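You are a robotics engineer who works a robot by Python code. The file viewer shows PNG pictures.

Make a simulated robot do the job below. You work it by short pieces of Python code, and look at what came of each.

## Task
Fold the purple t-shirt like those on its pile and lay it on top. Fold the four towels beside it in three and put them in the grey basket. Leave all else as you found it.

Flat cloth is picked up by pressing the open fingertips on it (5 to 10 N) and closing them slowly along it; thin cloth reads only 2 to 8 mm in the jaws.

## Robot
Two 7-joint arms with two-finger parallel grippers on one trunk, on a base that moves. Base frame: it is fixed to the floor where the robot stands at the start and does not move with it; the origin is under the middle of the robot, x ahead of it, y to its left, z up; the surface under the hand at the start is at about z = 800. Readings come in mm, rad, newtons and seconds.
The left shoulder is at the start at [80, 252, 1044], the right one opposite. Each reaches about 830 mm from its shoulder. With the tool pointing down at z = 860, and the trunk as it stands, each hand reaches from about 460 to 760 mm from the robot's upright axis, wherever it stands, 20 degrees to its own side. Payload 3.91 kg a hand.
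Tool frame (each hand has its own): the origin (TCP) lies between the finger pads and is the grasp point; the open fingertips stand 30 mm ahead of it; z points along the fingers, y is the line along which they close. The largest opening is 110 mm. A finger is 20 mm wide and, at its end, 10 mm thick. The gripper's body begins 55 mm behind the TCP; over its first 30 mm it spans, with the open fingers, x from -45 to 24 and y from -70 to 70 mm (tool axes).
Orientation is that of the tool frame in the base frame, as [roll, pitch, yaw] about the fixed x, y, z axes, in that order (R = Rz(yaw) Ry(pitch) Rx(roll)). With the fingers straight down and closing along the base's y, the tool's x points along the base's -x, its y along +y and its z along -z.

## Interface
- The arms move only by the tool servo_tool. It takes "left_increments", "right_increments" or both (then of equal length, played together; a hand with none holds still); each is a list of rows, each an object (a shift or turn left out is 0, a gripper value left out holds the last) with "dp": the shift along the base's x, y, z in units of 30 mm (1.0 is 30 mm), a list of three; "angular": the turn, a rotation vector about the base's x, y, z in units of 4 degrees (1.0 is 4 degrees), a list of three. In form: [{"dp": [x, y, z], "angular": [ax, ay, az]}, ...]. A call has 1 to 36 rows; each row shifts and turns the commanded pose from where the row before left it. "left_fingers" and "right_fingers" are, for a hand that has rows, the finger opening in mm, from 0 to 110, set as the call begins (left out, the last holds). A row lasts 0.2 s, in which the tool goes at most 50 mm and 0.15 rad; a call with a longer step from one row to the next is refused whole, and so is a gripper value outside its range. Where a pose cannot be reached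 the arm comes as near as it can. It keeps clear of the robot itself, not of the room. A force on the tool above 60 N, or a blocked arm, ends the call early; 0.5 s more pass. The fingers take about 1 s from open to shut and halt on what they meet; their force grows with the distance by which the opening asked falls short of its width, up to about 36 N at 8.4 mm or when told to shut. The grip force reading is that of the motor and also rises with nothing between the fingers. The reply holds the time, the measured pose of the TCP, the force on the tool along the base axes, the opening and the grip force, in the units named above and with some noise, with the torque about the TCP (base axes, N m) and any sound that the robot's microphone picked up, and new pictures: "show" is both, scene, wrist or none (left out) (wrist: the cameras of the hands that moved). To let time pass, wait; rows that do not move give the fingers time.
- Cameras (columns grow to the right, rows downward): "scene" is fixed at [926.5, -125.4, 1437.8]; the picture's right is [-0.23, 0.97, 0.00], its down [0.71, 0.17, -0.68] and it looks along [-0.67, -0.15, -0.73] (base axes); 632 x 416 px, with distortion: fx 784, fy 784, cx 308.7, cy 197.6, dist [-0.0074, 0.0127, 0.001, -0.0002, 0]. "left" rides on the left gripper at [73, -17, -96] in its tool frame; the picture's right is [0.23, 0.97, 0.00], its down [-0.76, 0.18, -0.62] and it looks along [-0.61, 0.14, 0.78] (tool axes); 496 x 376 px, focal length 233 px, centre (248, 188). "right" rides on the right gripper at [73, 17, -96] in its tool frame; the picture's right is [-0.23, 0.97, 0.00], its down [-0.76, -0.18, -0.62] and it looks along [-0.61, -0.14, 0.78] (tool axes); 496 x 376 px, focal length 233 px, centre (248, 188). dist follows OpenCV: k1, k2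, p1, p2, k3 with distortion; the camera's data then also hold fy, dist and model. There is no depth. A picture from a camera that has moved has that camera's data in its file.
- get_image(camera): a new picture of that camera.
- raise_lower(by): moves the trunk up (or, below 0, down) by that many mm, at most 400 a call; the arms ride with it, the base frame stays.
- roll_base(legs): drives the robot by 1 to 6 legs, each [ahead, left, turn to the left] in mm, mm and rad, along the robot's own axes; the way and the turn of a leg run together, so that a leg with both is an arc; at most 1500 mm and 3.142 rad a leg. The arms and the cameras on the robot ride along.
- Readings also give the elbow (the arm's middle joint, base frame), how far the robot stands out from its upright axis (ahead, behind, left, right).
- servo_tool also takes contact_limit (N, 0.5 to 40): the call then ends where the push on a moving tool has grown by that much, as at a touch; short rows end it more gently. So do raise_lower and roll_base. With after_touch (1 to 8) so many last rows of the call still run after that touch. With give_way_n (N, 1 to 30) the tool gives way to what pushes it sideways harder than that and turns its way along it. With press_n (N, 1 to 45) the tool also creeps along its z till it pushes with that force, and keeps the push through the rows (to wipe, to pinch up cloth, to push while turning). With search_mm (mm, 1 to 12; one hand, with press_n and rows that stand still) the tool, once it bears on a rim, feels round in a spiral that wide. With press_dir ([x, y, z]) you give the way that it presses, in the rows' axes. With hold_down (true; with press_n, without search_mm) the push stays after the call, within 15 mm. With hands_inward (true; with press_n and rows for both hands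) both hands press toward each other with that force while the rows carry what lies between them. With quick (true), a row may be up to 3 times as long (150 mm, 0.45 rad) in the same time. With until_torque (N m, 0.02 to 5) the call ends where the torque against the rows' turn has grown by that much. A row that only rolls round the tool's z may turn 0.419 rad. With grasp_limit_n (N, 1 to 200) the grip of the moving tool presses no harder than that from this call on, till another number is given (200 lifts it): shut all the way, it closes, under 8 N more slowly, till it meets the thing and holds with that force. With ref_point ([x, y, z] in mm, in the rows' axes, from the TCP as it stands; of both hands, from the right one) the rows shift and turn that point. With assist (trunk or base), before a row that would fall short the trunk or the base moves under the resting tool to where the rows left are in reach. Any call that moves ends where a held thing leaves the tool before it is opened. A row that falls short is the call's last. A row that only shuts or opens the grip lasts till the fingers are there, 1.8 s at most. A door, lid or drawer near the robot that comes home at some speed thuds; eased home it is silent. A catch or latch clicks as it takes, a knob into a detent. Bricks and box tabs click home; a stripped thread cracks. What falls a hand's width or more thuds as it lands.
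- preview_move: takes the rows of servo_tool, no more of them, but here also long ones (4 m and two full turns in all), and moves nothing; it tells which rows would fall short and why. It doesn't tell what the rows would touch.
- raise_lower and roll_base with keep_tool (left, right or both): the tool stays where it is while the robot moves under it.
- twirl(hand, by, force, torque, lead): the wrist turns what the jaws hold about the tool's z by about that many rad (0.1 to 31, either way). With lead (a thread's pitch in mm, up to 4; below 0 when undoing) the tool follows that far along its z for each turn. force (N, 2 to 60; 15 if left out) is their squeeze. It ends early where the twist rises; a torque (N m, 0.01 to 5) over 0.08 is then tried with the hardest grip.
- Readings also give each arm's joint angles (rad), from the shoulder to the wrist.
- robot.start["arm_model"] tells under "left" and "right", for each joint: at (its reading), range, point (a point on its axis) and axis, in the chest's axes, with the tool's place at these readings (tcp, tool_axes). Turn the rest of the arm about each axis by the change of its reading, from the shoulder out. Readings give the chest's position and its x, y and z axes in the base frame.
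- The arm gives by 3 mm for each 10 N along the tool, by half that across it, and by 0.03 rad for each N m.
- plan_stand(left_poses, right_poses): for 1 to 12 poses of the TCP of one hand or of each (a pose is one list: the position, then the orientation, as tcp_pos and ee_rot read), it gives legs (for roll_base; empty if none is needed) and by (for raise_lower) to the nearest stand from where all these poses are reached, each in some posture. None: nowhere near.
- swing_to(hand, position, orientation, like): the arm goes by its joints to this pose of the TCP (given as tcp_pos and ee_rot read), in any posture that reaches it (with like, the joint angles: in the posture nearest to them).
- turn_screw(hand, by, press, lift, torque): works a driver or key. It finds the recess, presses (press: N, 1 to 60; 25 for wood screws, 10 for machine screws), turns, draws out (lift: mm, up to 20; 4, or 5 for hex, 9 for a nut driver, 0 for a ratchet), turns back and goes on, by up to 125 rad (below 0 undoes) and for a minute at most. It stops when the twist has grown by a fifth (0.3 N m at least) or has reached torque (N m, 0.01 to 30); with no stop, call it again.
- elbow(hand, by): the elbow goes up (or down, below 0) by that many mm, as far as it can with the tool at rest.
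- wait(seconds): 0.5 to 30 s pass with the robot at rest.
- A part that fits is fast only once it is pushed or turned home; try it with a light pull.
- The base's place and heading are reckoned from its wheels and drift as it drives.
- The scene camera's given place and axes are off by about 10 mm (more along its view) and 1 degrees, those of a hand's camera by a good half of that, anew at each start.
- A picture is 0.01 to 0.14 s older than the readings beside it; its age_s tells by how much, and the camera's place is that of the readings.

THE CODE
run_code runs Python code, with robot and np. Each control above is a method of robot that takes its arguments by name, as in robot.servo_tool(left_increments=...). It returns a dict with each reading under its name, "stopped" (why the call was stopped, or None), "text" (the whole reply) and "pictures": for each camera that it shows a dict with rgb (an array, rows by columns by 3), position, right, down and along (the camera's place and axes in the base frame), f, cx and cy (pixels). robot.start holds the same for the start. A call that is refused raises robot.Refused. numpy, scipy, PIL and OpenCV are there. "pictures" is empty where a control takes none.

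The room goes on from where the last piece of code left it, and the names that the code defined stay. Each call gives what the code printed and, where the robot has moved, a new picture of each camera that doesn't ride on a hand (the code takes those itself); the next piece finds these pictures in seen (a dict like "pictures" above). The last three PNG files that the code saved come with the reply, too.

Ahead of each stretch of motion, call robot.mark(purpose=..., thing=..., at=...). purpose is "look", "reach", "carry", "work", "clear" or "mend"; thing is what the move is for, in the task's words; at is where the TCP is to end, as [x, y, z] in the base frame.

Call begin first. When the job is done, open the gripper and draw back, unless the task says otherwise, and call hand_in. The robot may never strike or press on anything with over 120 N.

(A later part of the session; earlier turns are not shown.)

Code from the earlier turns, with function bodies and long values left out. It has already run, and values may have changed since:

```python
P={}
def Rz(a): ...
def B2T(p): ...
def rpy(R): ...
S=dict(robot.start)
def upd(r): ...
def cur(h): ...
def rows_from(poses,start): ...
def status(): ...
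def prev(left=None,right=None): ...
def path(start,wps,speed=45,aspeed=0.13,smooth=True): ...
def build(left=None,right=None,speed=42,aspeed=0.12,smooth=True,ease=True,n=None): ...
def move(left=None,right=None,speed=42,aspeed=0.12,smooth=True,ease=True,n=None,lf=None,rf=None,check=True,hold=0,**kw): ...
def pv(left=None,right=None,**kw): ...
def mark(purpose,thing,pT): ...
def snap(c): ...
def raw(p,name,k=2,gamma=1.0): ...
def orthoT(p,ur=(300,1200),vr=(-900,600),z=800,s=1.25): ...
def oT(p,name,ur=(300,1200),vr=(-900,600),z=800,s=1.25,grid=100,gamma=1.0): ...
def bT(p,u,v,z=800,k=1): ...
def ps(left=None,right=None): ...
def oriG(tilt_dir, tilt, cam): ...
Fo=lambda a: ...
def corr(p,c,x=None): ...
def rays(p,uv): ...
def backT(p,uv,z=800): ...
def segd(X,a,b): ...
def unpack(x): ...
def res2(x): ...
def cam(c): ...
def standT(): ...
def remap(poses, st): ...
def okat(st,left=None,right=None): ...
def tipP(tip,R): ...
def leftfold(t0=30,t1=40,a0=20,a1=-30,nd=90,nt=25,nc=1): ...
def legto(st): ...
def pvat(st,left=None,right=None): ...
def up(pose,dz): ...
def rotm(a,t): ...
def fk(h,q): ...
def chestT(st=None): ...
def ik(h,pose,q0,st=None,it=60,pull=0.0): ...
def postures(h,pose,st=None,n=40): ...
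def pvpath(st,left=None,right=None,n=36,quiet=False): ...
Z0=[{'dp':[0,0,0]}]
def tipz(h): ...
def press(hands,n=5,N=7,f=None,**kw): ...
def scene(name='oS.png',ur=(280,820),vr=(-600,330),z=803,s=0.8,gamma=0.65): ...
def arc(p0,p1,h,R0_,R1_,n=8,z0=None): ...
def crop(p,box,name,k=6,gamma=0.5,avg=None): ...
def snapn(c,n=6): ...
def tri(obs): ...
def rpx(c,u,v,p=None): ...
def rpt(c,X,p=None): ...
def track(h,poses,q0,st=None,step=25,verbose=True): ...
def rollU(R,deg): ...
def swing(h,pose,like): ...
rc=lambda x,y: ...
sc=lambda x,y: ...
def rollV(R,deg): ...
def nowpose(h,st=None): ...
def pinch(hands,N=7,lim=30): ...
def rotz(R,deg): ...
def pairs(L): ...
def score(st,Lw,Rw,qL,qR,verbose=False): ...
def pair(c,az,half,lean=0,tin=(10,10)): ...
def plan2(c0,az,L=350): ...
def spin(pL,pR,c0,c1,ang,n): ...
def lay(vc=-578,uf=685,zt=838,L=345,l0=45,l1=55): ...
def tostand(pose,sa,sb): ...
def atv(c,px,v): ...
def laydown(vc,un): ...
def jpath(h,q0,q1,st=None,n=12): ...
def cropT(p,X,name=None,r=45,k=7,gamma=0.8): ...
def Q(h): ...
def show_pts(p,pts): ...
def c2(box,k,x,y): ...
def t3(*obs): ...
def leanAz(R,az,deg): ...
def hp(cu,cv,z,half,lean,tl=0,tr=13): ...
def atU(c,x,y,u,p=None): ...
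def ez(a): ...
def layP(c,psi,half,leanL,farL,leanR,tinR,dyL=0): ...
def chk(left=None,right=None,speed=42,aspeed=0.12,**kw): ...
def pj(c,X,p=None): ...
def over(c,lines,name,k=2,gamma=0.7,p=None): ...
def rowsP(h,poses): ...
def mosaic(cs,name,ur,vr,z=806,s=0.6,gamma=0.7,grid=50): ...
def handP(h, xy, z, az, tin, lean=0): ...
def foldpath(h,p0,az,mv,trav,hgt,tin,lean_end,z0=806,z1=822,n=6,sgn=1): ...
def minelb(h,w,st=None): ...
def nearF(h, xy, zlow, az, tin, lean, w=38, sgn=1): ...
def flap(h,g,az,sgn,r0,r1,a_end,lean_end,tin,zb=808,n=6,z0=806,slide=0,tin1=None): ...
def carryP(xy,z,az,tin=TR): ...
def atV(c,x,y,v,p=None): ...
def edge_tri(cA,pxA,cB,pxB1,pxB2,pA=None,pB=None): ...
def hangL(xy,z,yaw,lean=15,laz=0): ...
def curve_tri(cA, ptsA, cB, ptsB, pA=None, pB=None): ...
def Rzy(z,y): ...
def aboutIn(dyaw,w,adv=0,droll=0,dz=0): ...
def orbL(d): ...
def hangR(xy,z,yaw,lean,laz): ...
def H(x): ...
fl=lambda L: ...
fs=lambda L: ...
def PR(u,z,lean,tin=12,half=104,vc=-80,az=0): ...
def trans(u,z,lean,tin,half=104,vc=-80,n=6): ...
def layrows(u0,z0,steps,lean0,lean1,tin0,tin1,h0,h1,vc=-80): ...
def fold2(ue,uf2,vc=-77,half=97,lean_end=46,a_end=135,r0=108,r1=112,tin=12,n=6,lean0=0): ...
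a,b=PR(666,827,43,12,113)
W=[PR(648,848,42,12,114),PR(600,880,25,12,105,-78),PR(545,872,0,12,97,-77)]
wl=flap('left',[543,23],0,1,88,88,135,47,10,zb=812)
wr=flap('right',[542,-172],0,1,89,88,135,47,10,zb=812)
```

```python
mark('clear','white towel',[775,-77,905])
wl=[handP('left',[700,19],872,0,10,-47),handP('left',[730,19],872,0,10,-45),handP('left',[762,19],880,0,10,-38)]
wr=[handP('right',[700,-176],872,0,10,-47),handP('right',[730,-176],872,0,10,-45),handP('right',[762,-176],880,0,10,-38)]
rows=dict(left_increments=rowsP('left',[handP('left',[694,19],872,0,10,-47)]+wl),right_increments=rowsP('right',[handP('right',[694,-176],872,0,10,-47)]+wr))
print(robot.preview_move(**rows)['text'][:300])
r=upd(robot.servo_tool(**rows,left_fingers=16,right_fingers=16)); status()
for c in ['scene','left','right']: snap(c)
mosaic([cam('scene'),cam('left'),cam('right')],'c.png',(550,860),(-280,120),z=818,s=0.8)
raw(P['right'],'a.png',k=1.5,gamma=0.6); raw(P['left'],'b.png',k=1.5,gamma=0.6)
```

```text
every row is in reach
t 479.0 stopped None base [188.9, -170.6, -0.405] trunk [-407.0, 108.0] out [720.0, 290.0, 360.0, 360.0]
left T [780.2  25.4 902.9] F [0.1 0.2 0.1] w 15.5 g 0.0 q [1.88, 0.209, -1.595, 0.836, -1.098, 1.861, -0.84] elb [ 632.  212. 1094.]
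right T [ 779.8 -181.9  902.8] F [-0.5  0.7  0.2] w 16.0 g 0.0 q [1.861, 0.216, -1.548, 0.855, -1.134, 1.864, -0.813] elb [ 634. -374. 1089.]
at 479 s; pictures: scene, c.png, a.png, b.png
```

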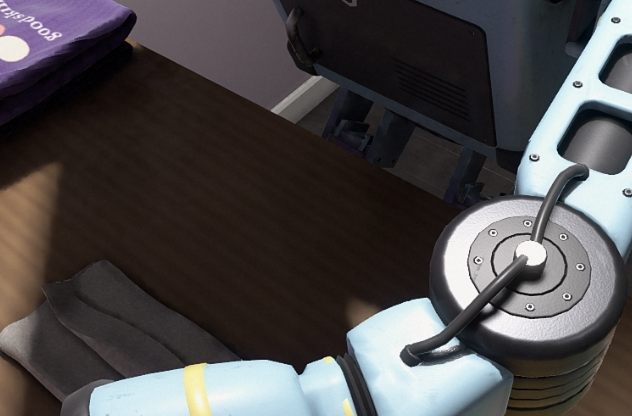

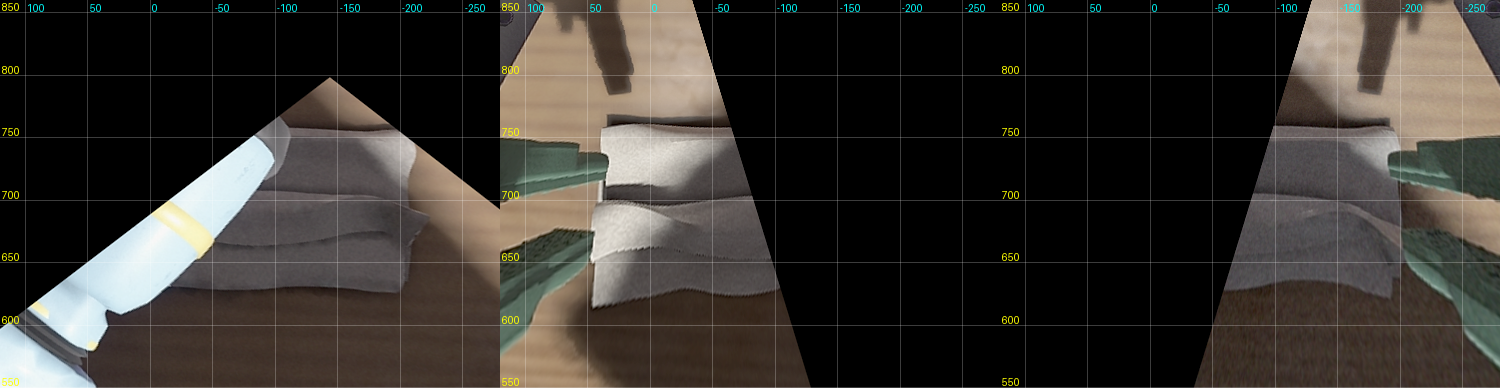

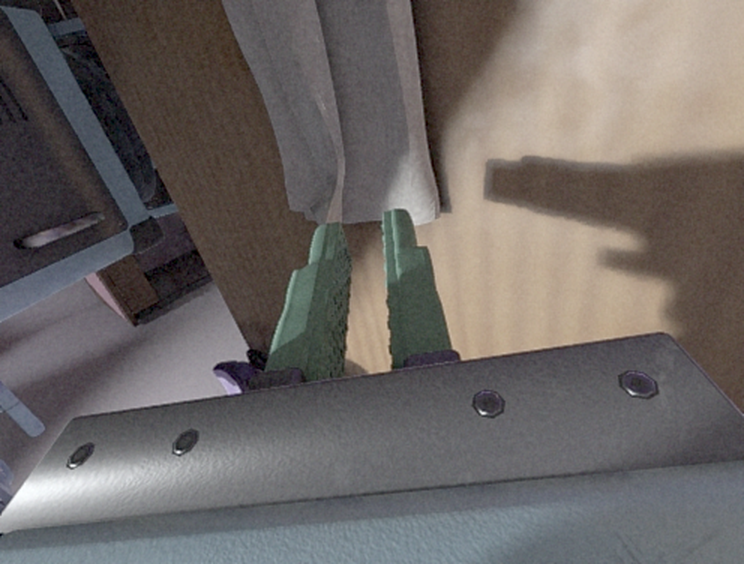

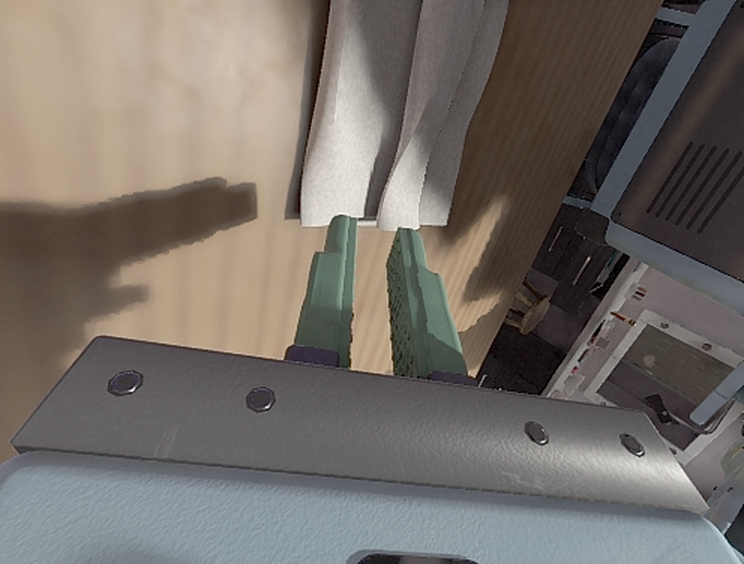

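```python
crop(P['scene'],(0,240,260,416),'a.png',k=4.5,gamma=0.6,avg=None)
crop(P['left'],(180,0,350,170),'b.png',k=5,gamma=0.7)
crop(P['right'],(140,0,310,170),'c.png',k=5,gamma=0.7)
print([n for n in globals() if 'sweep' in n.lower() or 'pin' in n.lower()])
```

```text
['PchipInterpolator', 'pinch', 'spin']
at 479 s; pictures: a.png, b.png, c.png
```

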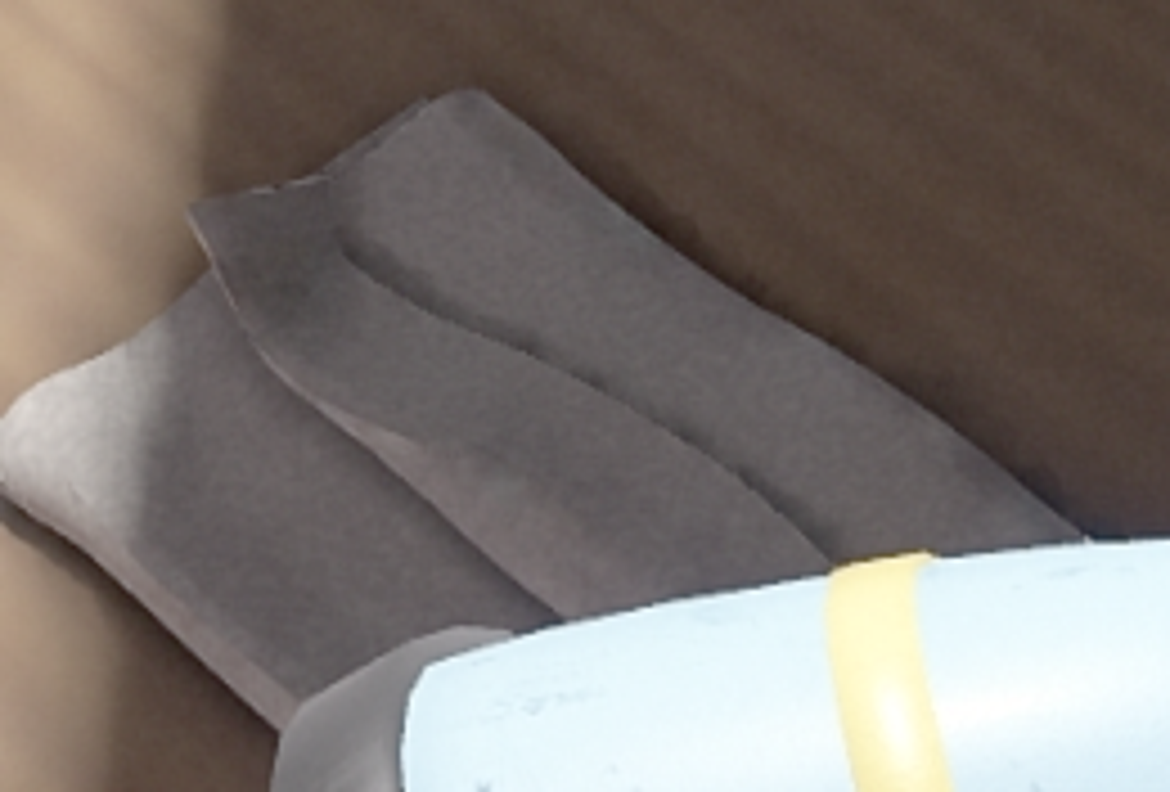

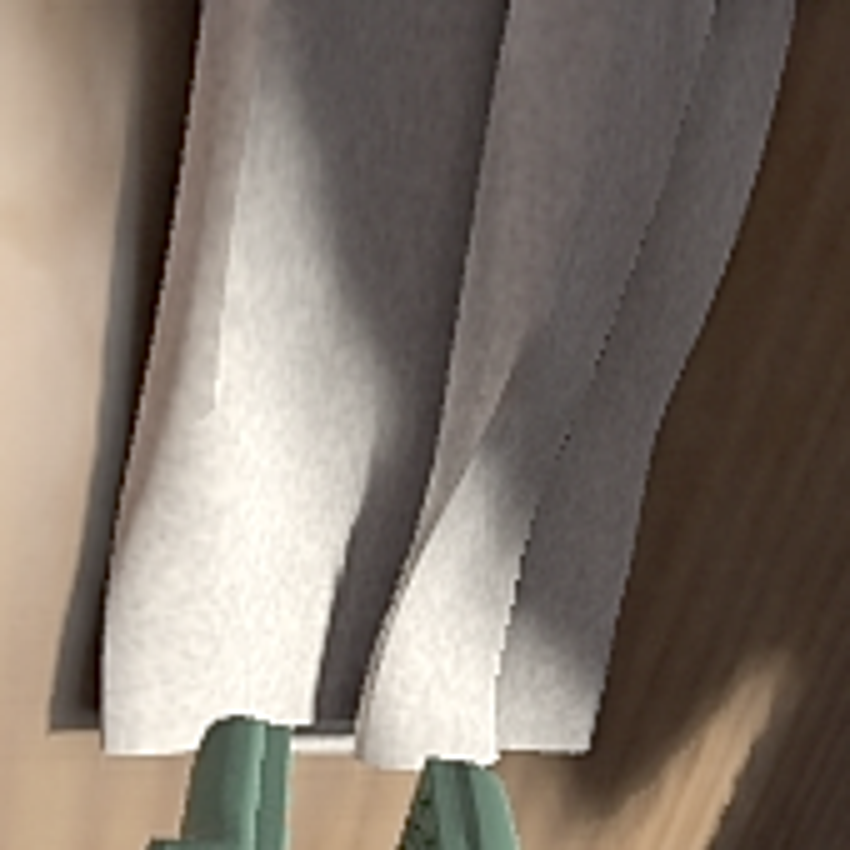

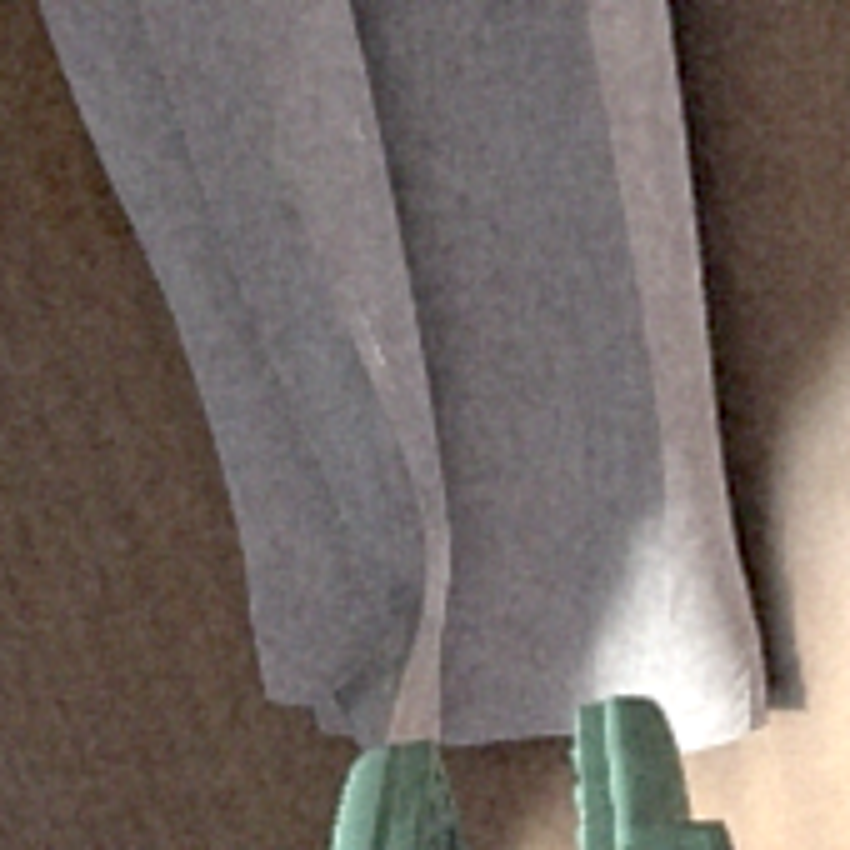

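```python
mark('mend','white towel',[646,-78,845])
wl=[handP('left',[700,8],885,0,13,-18),handP('left',[655,2],862,0,14,2),handP('left',[647,1],818,0,14,5)]
wr=[handP('right',[700,-165],885,0,13,-18),handP('right',[657,-159],862,0,14,2),handP('right',[649,-158],818,0,14,5)]
r=move(wl,wr,speed=36,aspeed=0.14,lf=0,rf=0)
r=press(['left','right'],n=3,N=5)
snap('left'); snap('right'); raw(P['right'],'a.png',k=1.5,gamma=0.6); raw(P['left'],'b.png',k=1.5,gamma=0.6)
```

```text
press None [('left', array([6.476e+02, 3.000e-01, 8.166e+02]), array([ 0.8, -0.1,  2.8]), 0.0, 0.0), ('right', array([ 649.5, -158. ,  815. ]), array([-0.4, -0.1,  2.3]), 0.0, 20.9)]
at 482 s; pictures: scene, a.png, b.png
```

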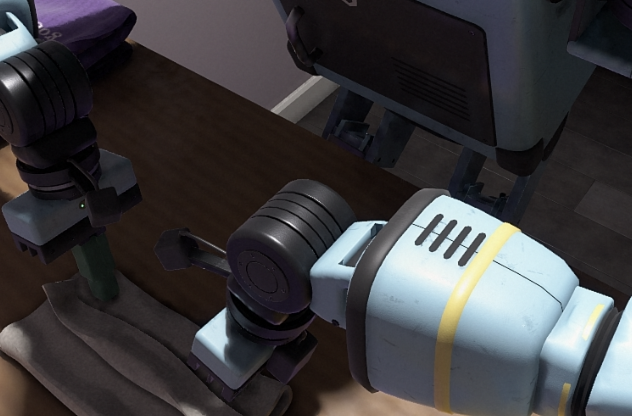

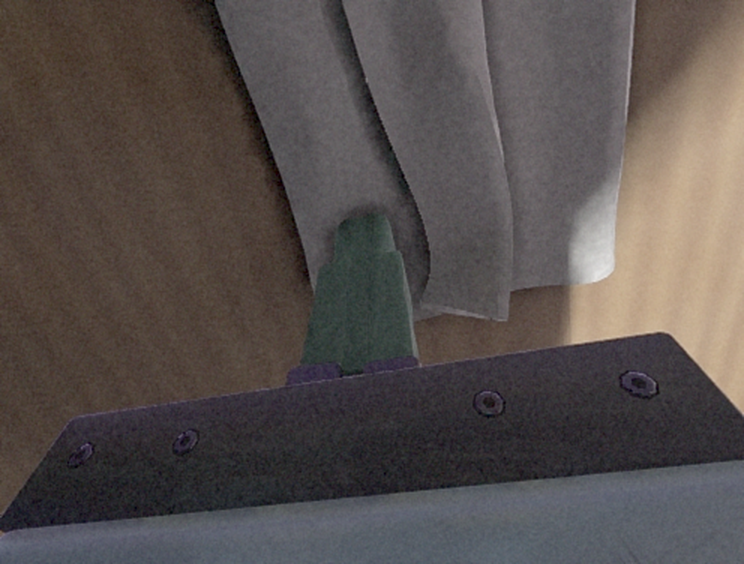

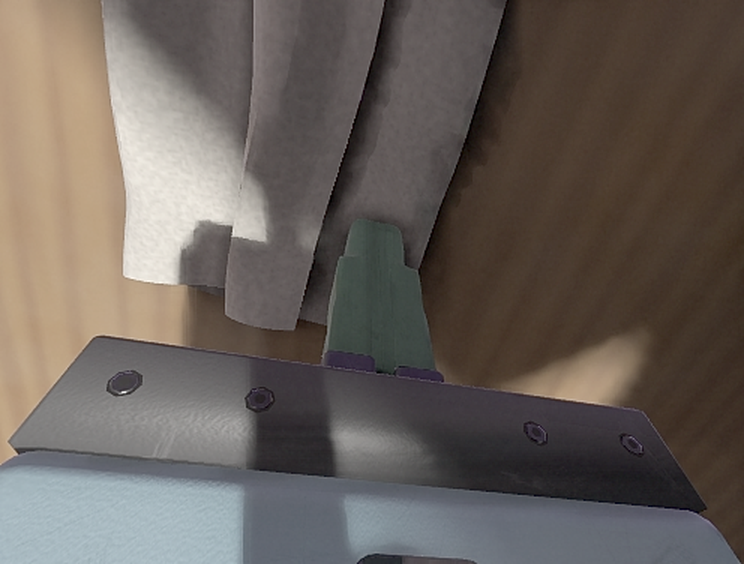

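```python
r=press(['left','right'],n=2,N=5)
r=press(['left','right'],n=6,N=5,f=96)
snap('left'); snap('right'); raw(P['right'],'a.png',k=1.5,gamma=0.6); raw(P['left'],'b.png',k=1.5,gamma=0.6)
```

```text
press None [('left', array([6.476e+02, 3.000e-01, 8.160e+02]), array([ 1. , -0.3,  3.7]), 0.0, 0.1), ('right', array([ 649.7, -158.1,  814.1]), array([-0.2,  0.1,  3.5]), 0.0, 20.4)]
press None [('left', array([6.476e+02, 6.000e-01, 8.176e+02]), array([ 1.5, -0.1,  5.3]), 95.8, 0.2), ('right', array([ 649.4, -157.5,  816.5]), array([0.4, 0.4, 5.1]), 96.2, 0.2)]
at 485 s; pictures: scene, a.png, b.png
```

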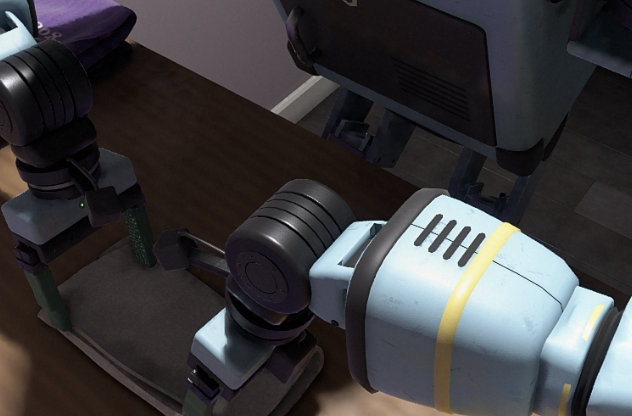

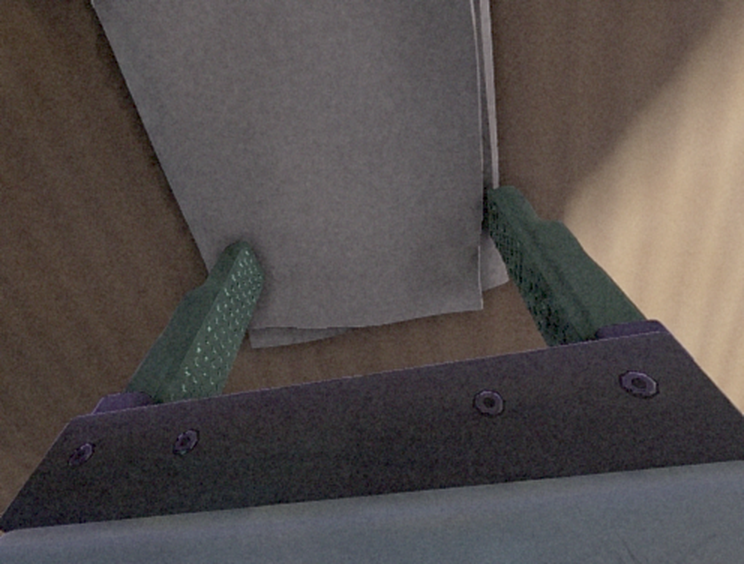

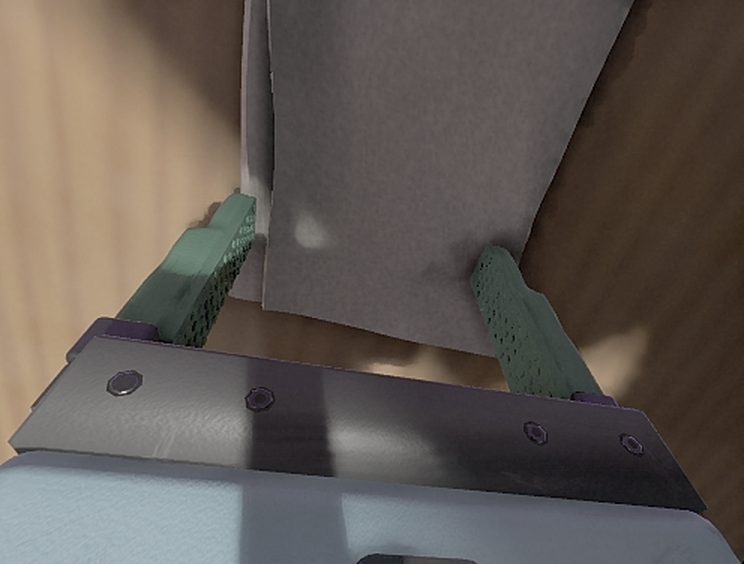

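```python
mark('reach','grey basket',[880,-500,965])
wl=[handP('left',[647,1],850,0,14,5),handP('left',[625,5],890,0,13,2),handP('left',[600,10],915,0,12,0)]
wr=[handP('right',[649,-158],850,0,14,5),handP('right',[760,-330],935,-45,13,3),handP('right',[880,-500],935,-90,12,0)]
print(chk(wl,wr,aspeed=0.14)[:300]); print(minelb('right',wr))
r=move(wl,wr,speed=46,aspeed=0.14,rf=40,lf=56); status()
for c in ['scene','right']: snap(c)
raw(P['right'],'a.png',k=2,gamma=0.7)
mosaic([cam('right')],'b.png',(650,1100),(-800,-400),z=880,s=0.5)
mosaic([cam('scene')],'c.png',(500,800),(-280,120),z=818,s=0.5)
```

```text
every row is in reach
(np.float64(-597.0), np.float64(-511.0), np.float64(0.0))
t 488.1 stopped None base [188.8, -170.6, -0.405] trunk [-407.0, 108.0] out [700.0, 290.0, 510.0, 560.0]
left T [599.6  16.4 942.9] F [0.  0.2 0.1] w 55.9 g 0.0 q [1.991, 0.702, -1.593, 2.302, -1.628, 1.347, 0.028] elb [ 577.  363. 1135.]
right T [ 873.4 -500.4  962.4] F [-0.6  0.2  0.2] w 40.5 g 0.0 q [1.979, 0.909, -1.484, 1.258, -1.688, 1.415, 0.347] elb [ 536. -577. 1137.]
at 488 s; pictures: scene, a.png, b.png, c.png
```

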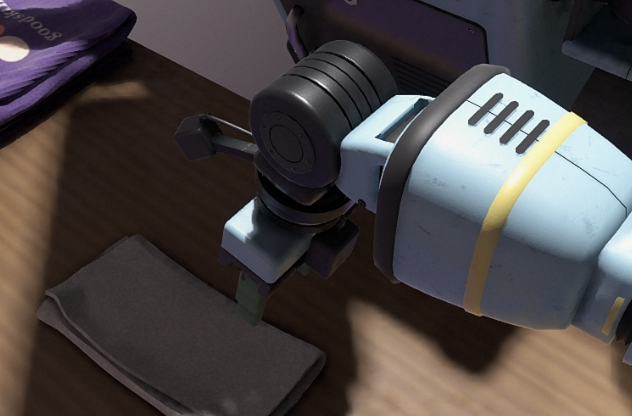

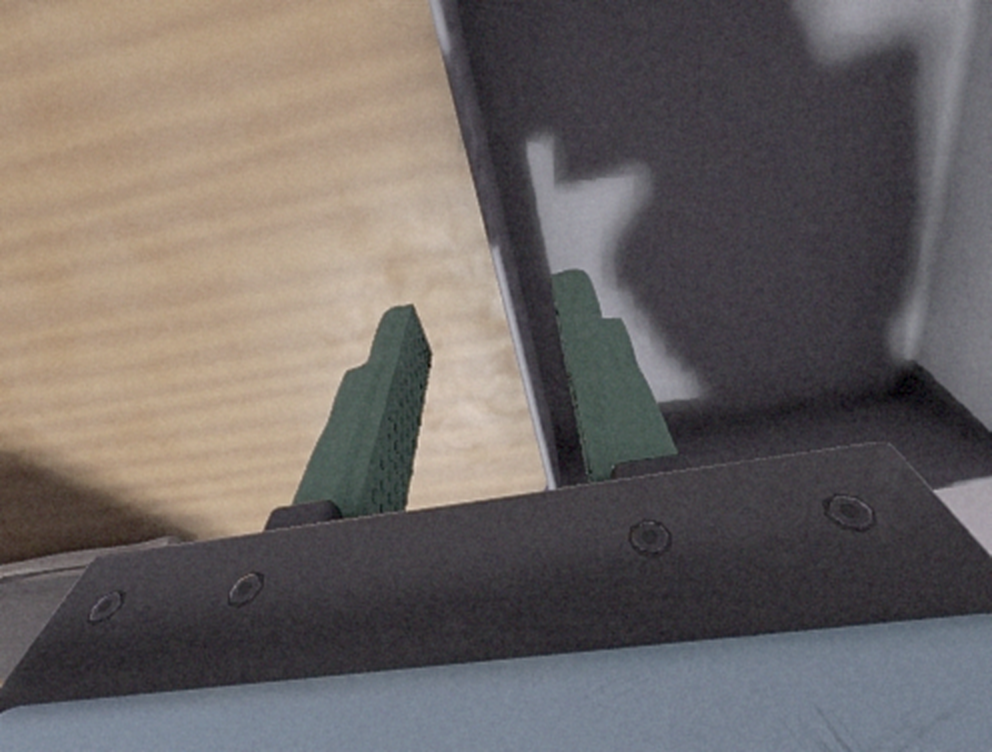

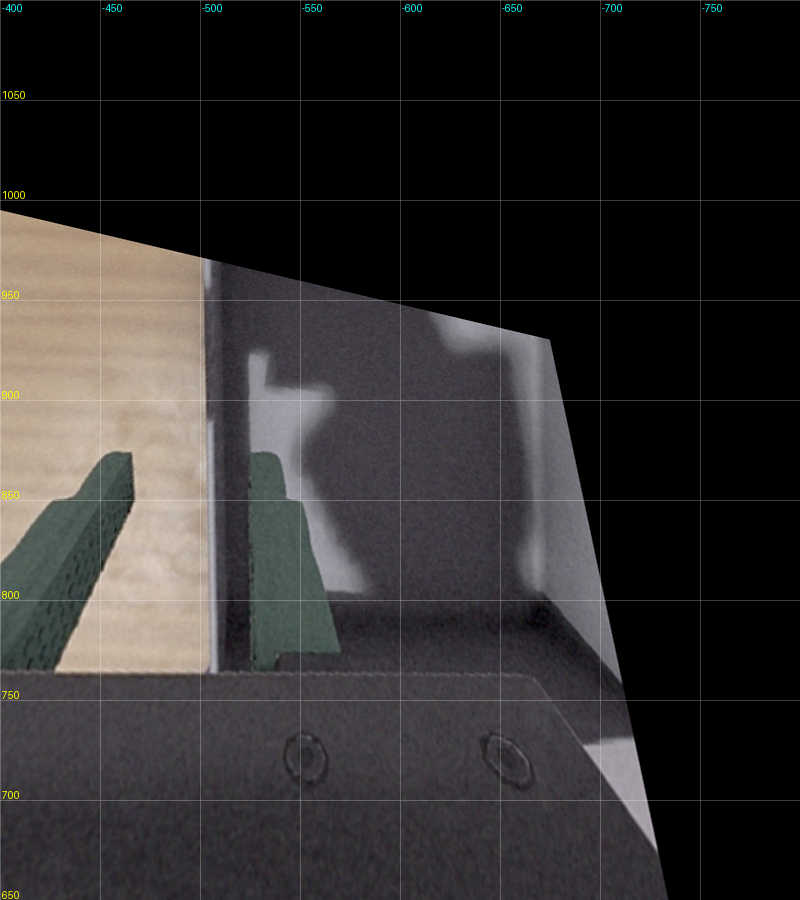

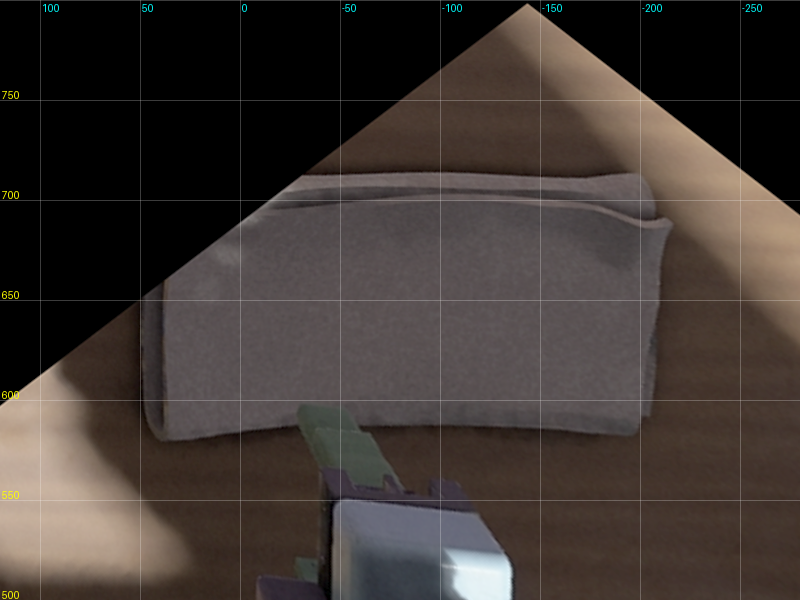

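```python
HOMEPIC=P['right']; HOMEST=standT()
a=snapn('right',6); print(type(a))
crop(P['right'],(180,0,496,260),'a.png',k=3.2,gamma=0.6)
print(B2T(cam('right')['position']))
for x,y in [(434,0),(497,270),(550,488)]: print('rim',bT(cam('right'),x/2,y/2,880).round(1))
for x,y in [(915,365),(925,200),(918,60),(700,402)]: print('floor',bT(cam('right'),x/2,y/2,806).round(1))
for x,y in [(938,490),(990,478)]: print('nearrim',bT(cam('right'),x/2,y/2,880).round(1))
```

```text
<class 'dict'>
[ 923.89553778 -520.93446059 1069.33244618]
rim [ 970.5 -503.5  880. ]
rim [ 880.1 -504.1  880. ]
rim [ 764.3 -506.   880. ]
floor [ 753.2 -731.6  806. ]
floor [ 851.4 -721.4  806. ]
floor [ 916.3 -708.1  806. ]
floor [ 752.6 -605.8  806. ]
nearrim [ 726.5 -694.1  880. ]
nearrim [ 729.7 -716.6  880. ]
at 488 s; pictures: a.png
```

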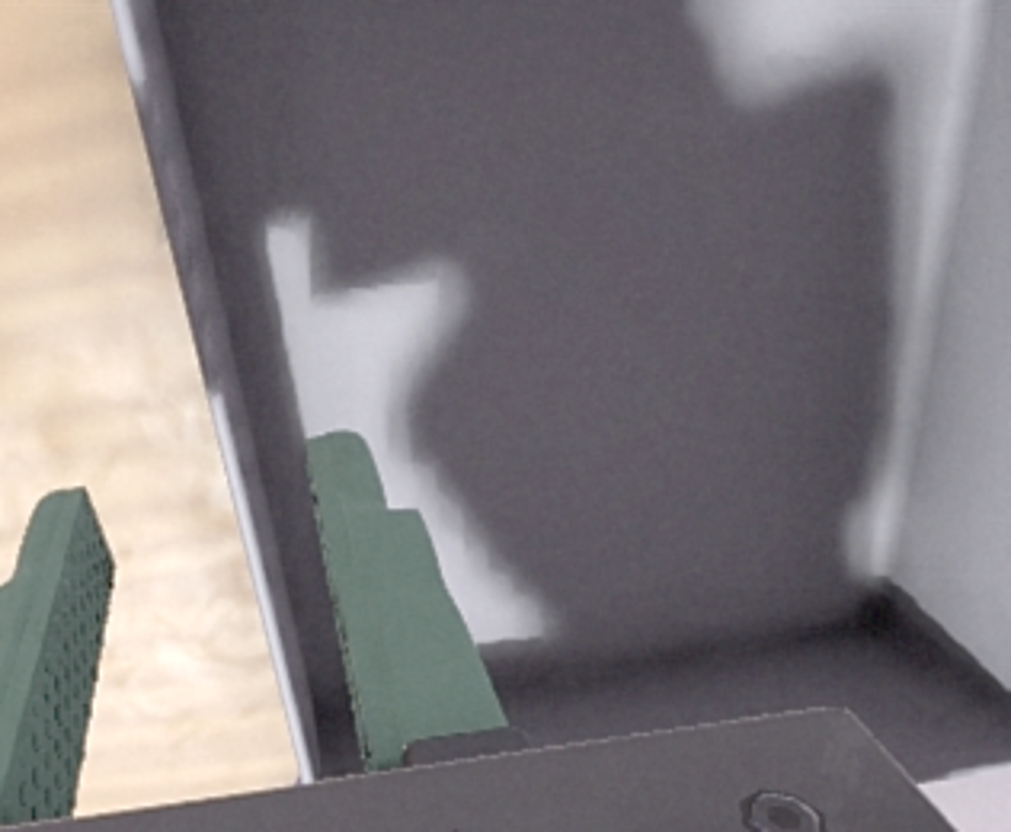

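```python
def basketP(C,th,z=848,tin=12):
    g=np.array(C,float)+(Rz(np.radians(th))@[0,112,0])[:2]
    return handP('right',g,z,th-90,tin,0)
C0=(887,-617); th0=0.7
r=move(right=[up(basketP(C0,th0),50),basketP(C0,th0)],speed=30,rf=30)
r=upd(robot.servo_tool(right_increments=Z0*5,right_fingers=0,grasp_limit_n=30)); status()
snap('right'); raw(P['right'],'a.png',k=1.5,gamma=0.7)
BP=[((880,-480),1),((868,-385),8),((853,-332),20),((845,-315),36),((857,-290),58),((890,-215),79),((925,-82),90)]
wr=[basketP(c,t) for c,t in BP]
print(chk([handP('left',[590,50],920,0,12,0)],wr,speed=30,aspeed=0.09)[:300], minelb('right',wr))
```

```text
t 491.5 stopped None base [188.8, -170.6, -0.405] trunk [-407.0, 108.0] out [710.0, 290.0, 510.0, 550.0]
left T [599.5  16.3 942.7] F [0.1 0.  0.1] w 55.9 g 0.2 q [2.014, 0.7, -1.613, 2.302, -1.62, 1.333, 0.03] elb [ 577.  363. 1139.]
right T [ 879.3 -504.7  877.4] F [-0.1  0.2  0.1] w 3.6 g 32.3 q [1.866, 0.876, -1.553, 1.178, -1.693, 1.234, 0.314] elb [ 541. -570. 1107.]
every row is in reach (np.float64(-569.0), np.float64(-377.0), np.float64(0.0))
at 492 s; pictures: scene, a.png
```

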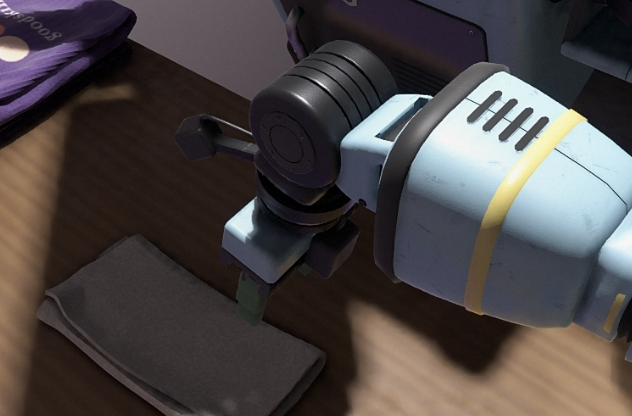

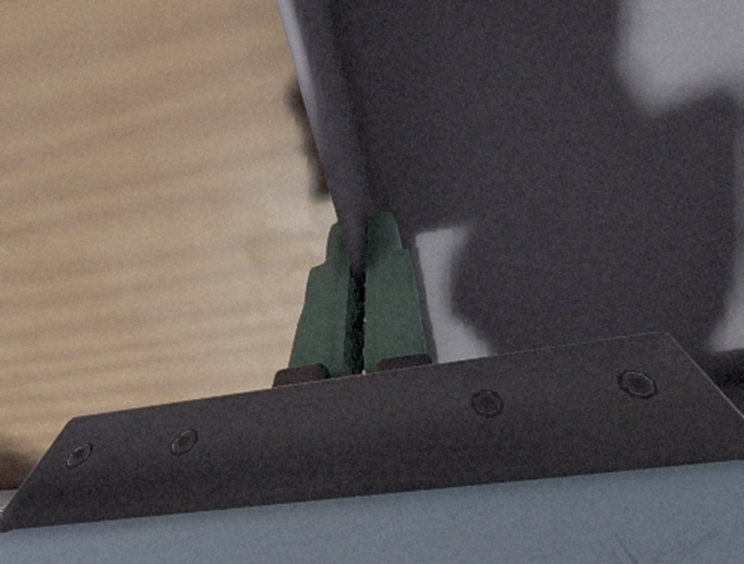

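```python
mark('carry','grey basket',[813,-82,877])
wr=[basketP(c,t,849) for c,t in BP]
r=move(right=wr[:3],speed=30,aspeed=0.09); status(); print(B2T(S['right_contact_torque']) if 'right_contact_torque' in S else [k for k in S if 'torque' in k])
snap('right'); raw(P['right'],'a.png',k=1.5,gamma=0.7)
snap('scene'); mosaic([cam('scene')],'c.png',(500,820),(-560,-120),z=880,s=0.6)
```

```text
t 494.3 stopped None base [188.8, -170.6, -0.405] trunk [-407.0, 108.0] out [640.0, 290.0, 510.0, 480.0]
left T [599.5  16.2 942.7] F [-0.   0.1  0.1] w 55.9 g 0.2 q [2.012, 0.7, -1.613, 2.302, -1.621, 1.333, 0.03] elb [ 577.  363. 1139.]
right T [ 808.6 -229.2  877.6] F [-0.7  0.2 -0.1] w 3.8 g 31.5 q [1.876, 0.593, -1.6, 1.642, -1.848, 1.312, 0.744] elb [ 596. -494. 1099.]
['left_wrist_torque', 'right_wrist_torque']
at 494 s; pictures: scene, a.png, c.png
```

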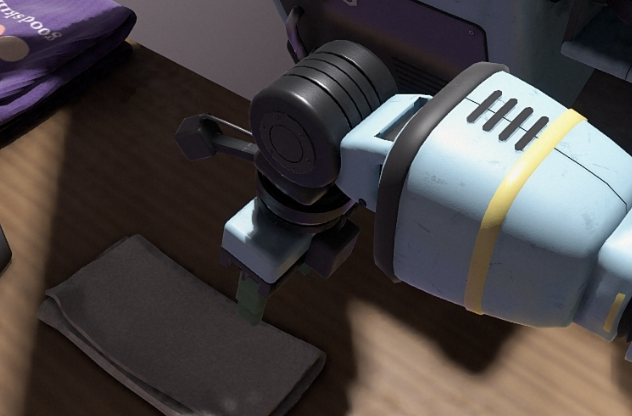

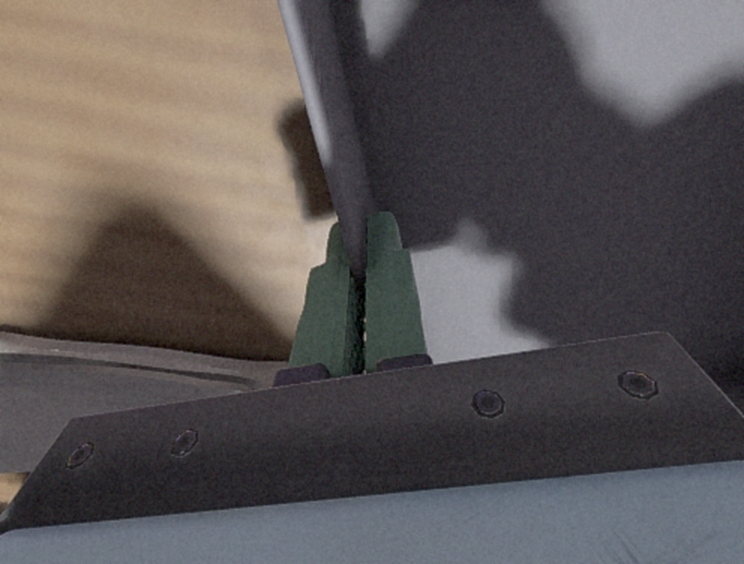

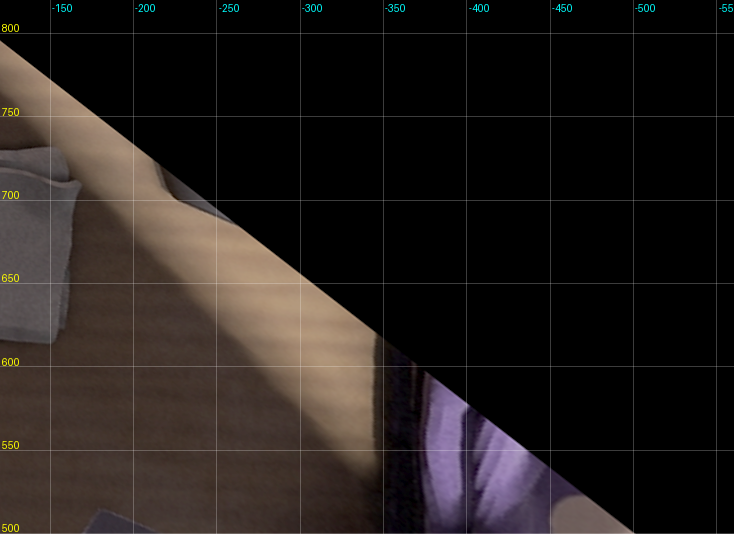

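```python
r=move(right=wr[3:],speed=30,aspeed=0.09); status(); print(S['right_wrist_torque'])
snap('right'); raw(P['right'],'a.png',k=1.5,gamma=0.7)
mosaic([cam('right')],'b.png',(650,1100),(-300,150),z=880,s=0.6)
```

```text
t 498.2 stopped None base [188.8, -170.6, -0.405] trunk [-407.0, 108.0] out [630.0, 290.0, 510.0, 360.0]
left T [599.5  16.2 942.7] F [0.1 0.1 0. ] w 55.9 g 0.1 q [2.014, 0.7, -1.611, 2.302, -1.62, 1.335, 0.03] elb [ 577.  363. 1139.]
right T [813.  -88.4 879.3] F [-0.8  0.5  0. ] w 3.8 g 31.8 q [1.876, 0.223, -1.573, 1.255, -1.587, 1.316, -0.548] elb [ 635. -376. 1093.]
[-0.13, -0.05, -0.01]
at 498 s; pictures: scene, a.png, b.png
```

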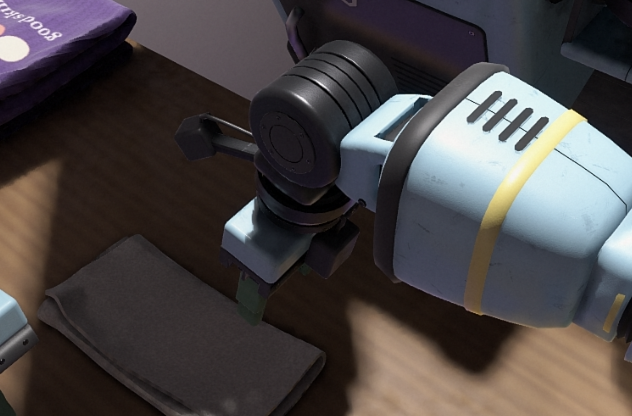

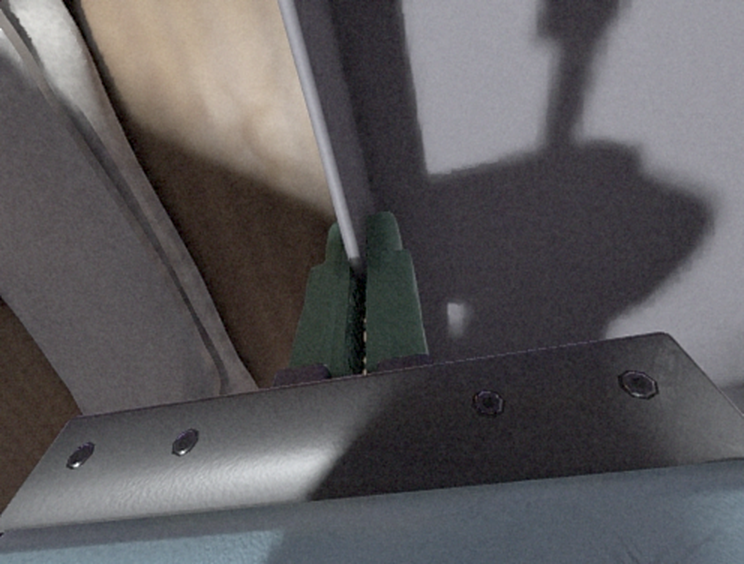

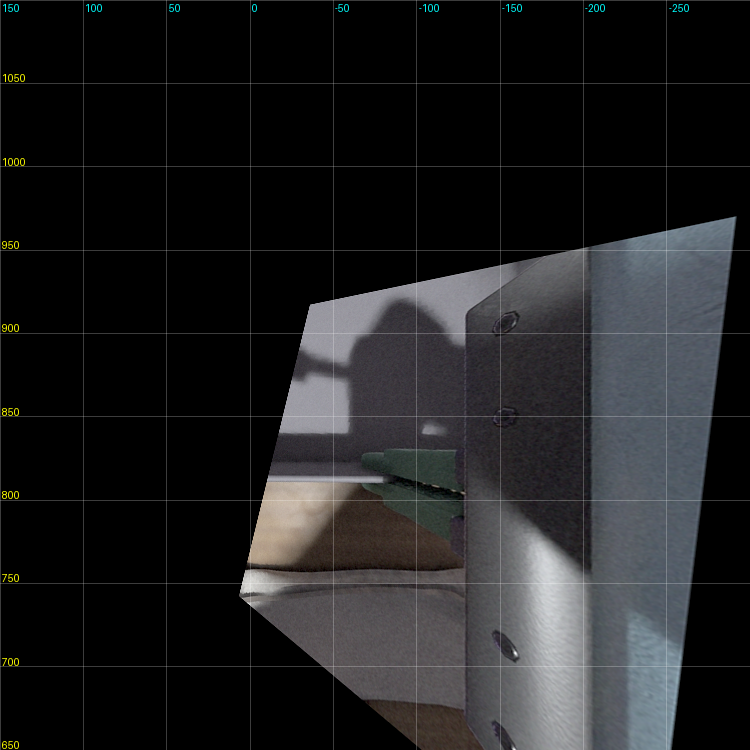

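```python
mark('clear','grey basket',[813,-88,935])
r=move(right=[basketP((925,-82),90,848)],n=1,rf=30,hold=1)
mark('reach','white towel',[615,-78,890])
wr=[basketP((925,-82),90,895),handP('right',[740,-125],915,0,13,0),handP('right',[630,-156],880,0,14,0),handP('right',[616,-158],858,0,14,0)]
wl=[handP('left',[600,10],914,0,12,0),handP('left',[605,7],900,0,13,0),handP('left',[613,3],875,0,14,0),handP('left',[616,2],858,0,14,0)]
r=move(wl,wr,speed=42,lf=48); status()
for c in ['scene','left','right']: snap(c)
mosaic([cam('scene'),cam('left'),cam('right')],'c.png',(520,780),(-260,100),z=814,s=0.7)
```

```text
t 500.8 stopped None base [188.9, -170.6, -0.405] trunk [-407.0, 108.0] out [430.0, 290.0, 510.0, 500.0]
left T [616.    8.8 887.4] F [-0.1  0.2  0.2] w 47.9 g 0.1 q [1.895, 0.684, -1.676, 2.215, -1.754, 1.243, -0.037] elb [ 578.  359. 1105.]
right T [ 615.3 -165.2  887.3] F [-0.6  0.3  0.1] w 29.8 g 0.0 q [1.873, 0.675, -1.651, 2.218, -1.773, 1.258, -0.009] elb [ 582. -517. 1098.]
at 501 s; pictures: scene, c.png
```

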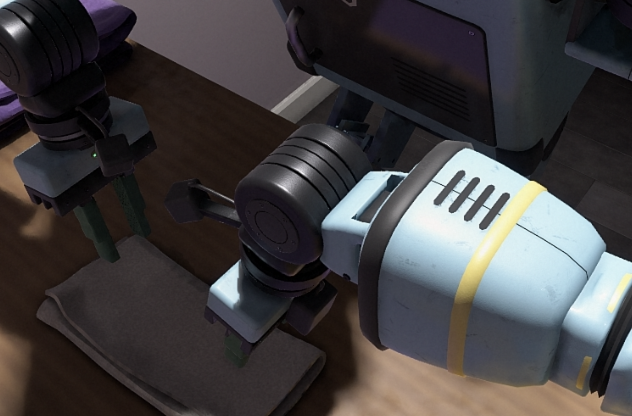

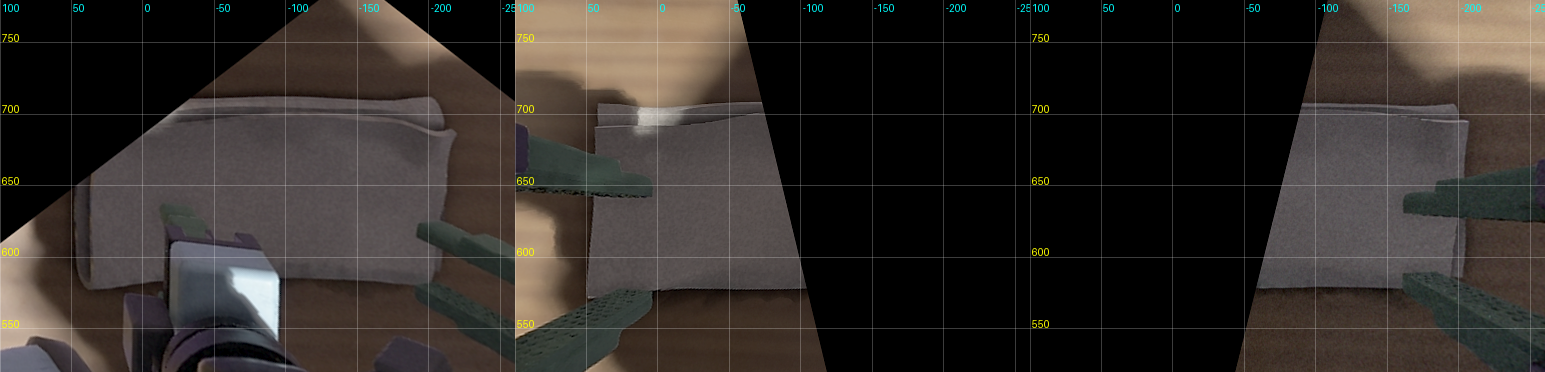

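```python
r=move([handP('left',[611,2],818,0,14,0)],[handP('right',[612,-158],817,0,14,0)],speed=20,rf=48,lf=48)
r=pinch(['left','right'],N=9)
for c in ['scene','left','right']: snap(c)
raw(P['right'],'a.png',k=1.5,gamma=0.6); raw(P['left'],'b.png',k=1.5,gamma=0.6); crop(P['scene'],(0,180,380,416),'c.png',k=3,gamma=0.6)
```

```text
press None [('left', array([610.8,   1.6, 813.7]), array([-0.1,  0.2,  6.2]), 47.7, 0.0), ('right', array([ 613. , -157.8,  812.7]), array([0.7, 0.9, 6. ]), 47.6, 0.0)]
press None [('left', array([610.4,   1.6, 813.2]), array([-1.3, -0.6,  9.2]), 9.0, 29.9), ('right', array([ 613. , -157.2,  814.2]), array([-0.1,  2.3,  9.1]), 11.5, 28.0)]
at 506 s; pictures: scene, a.png, b.png, c.png
```

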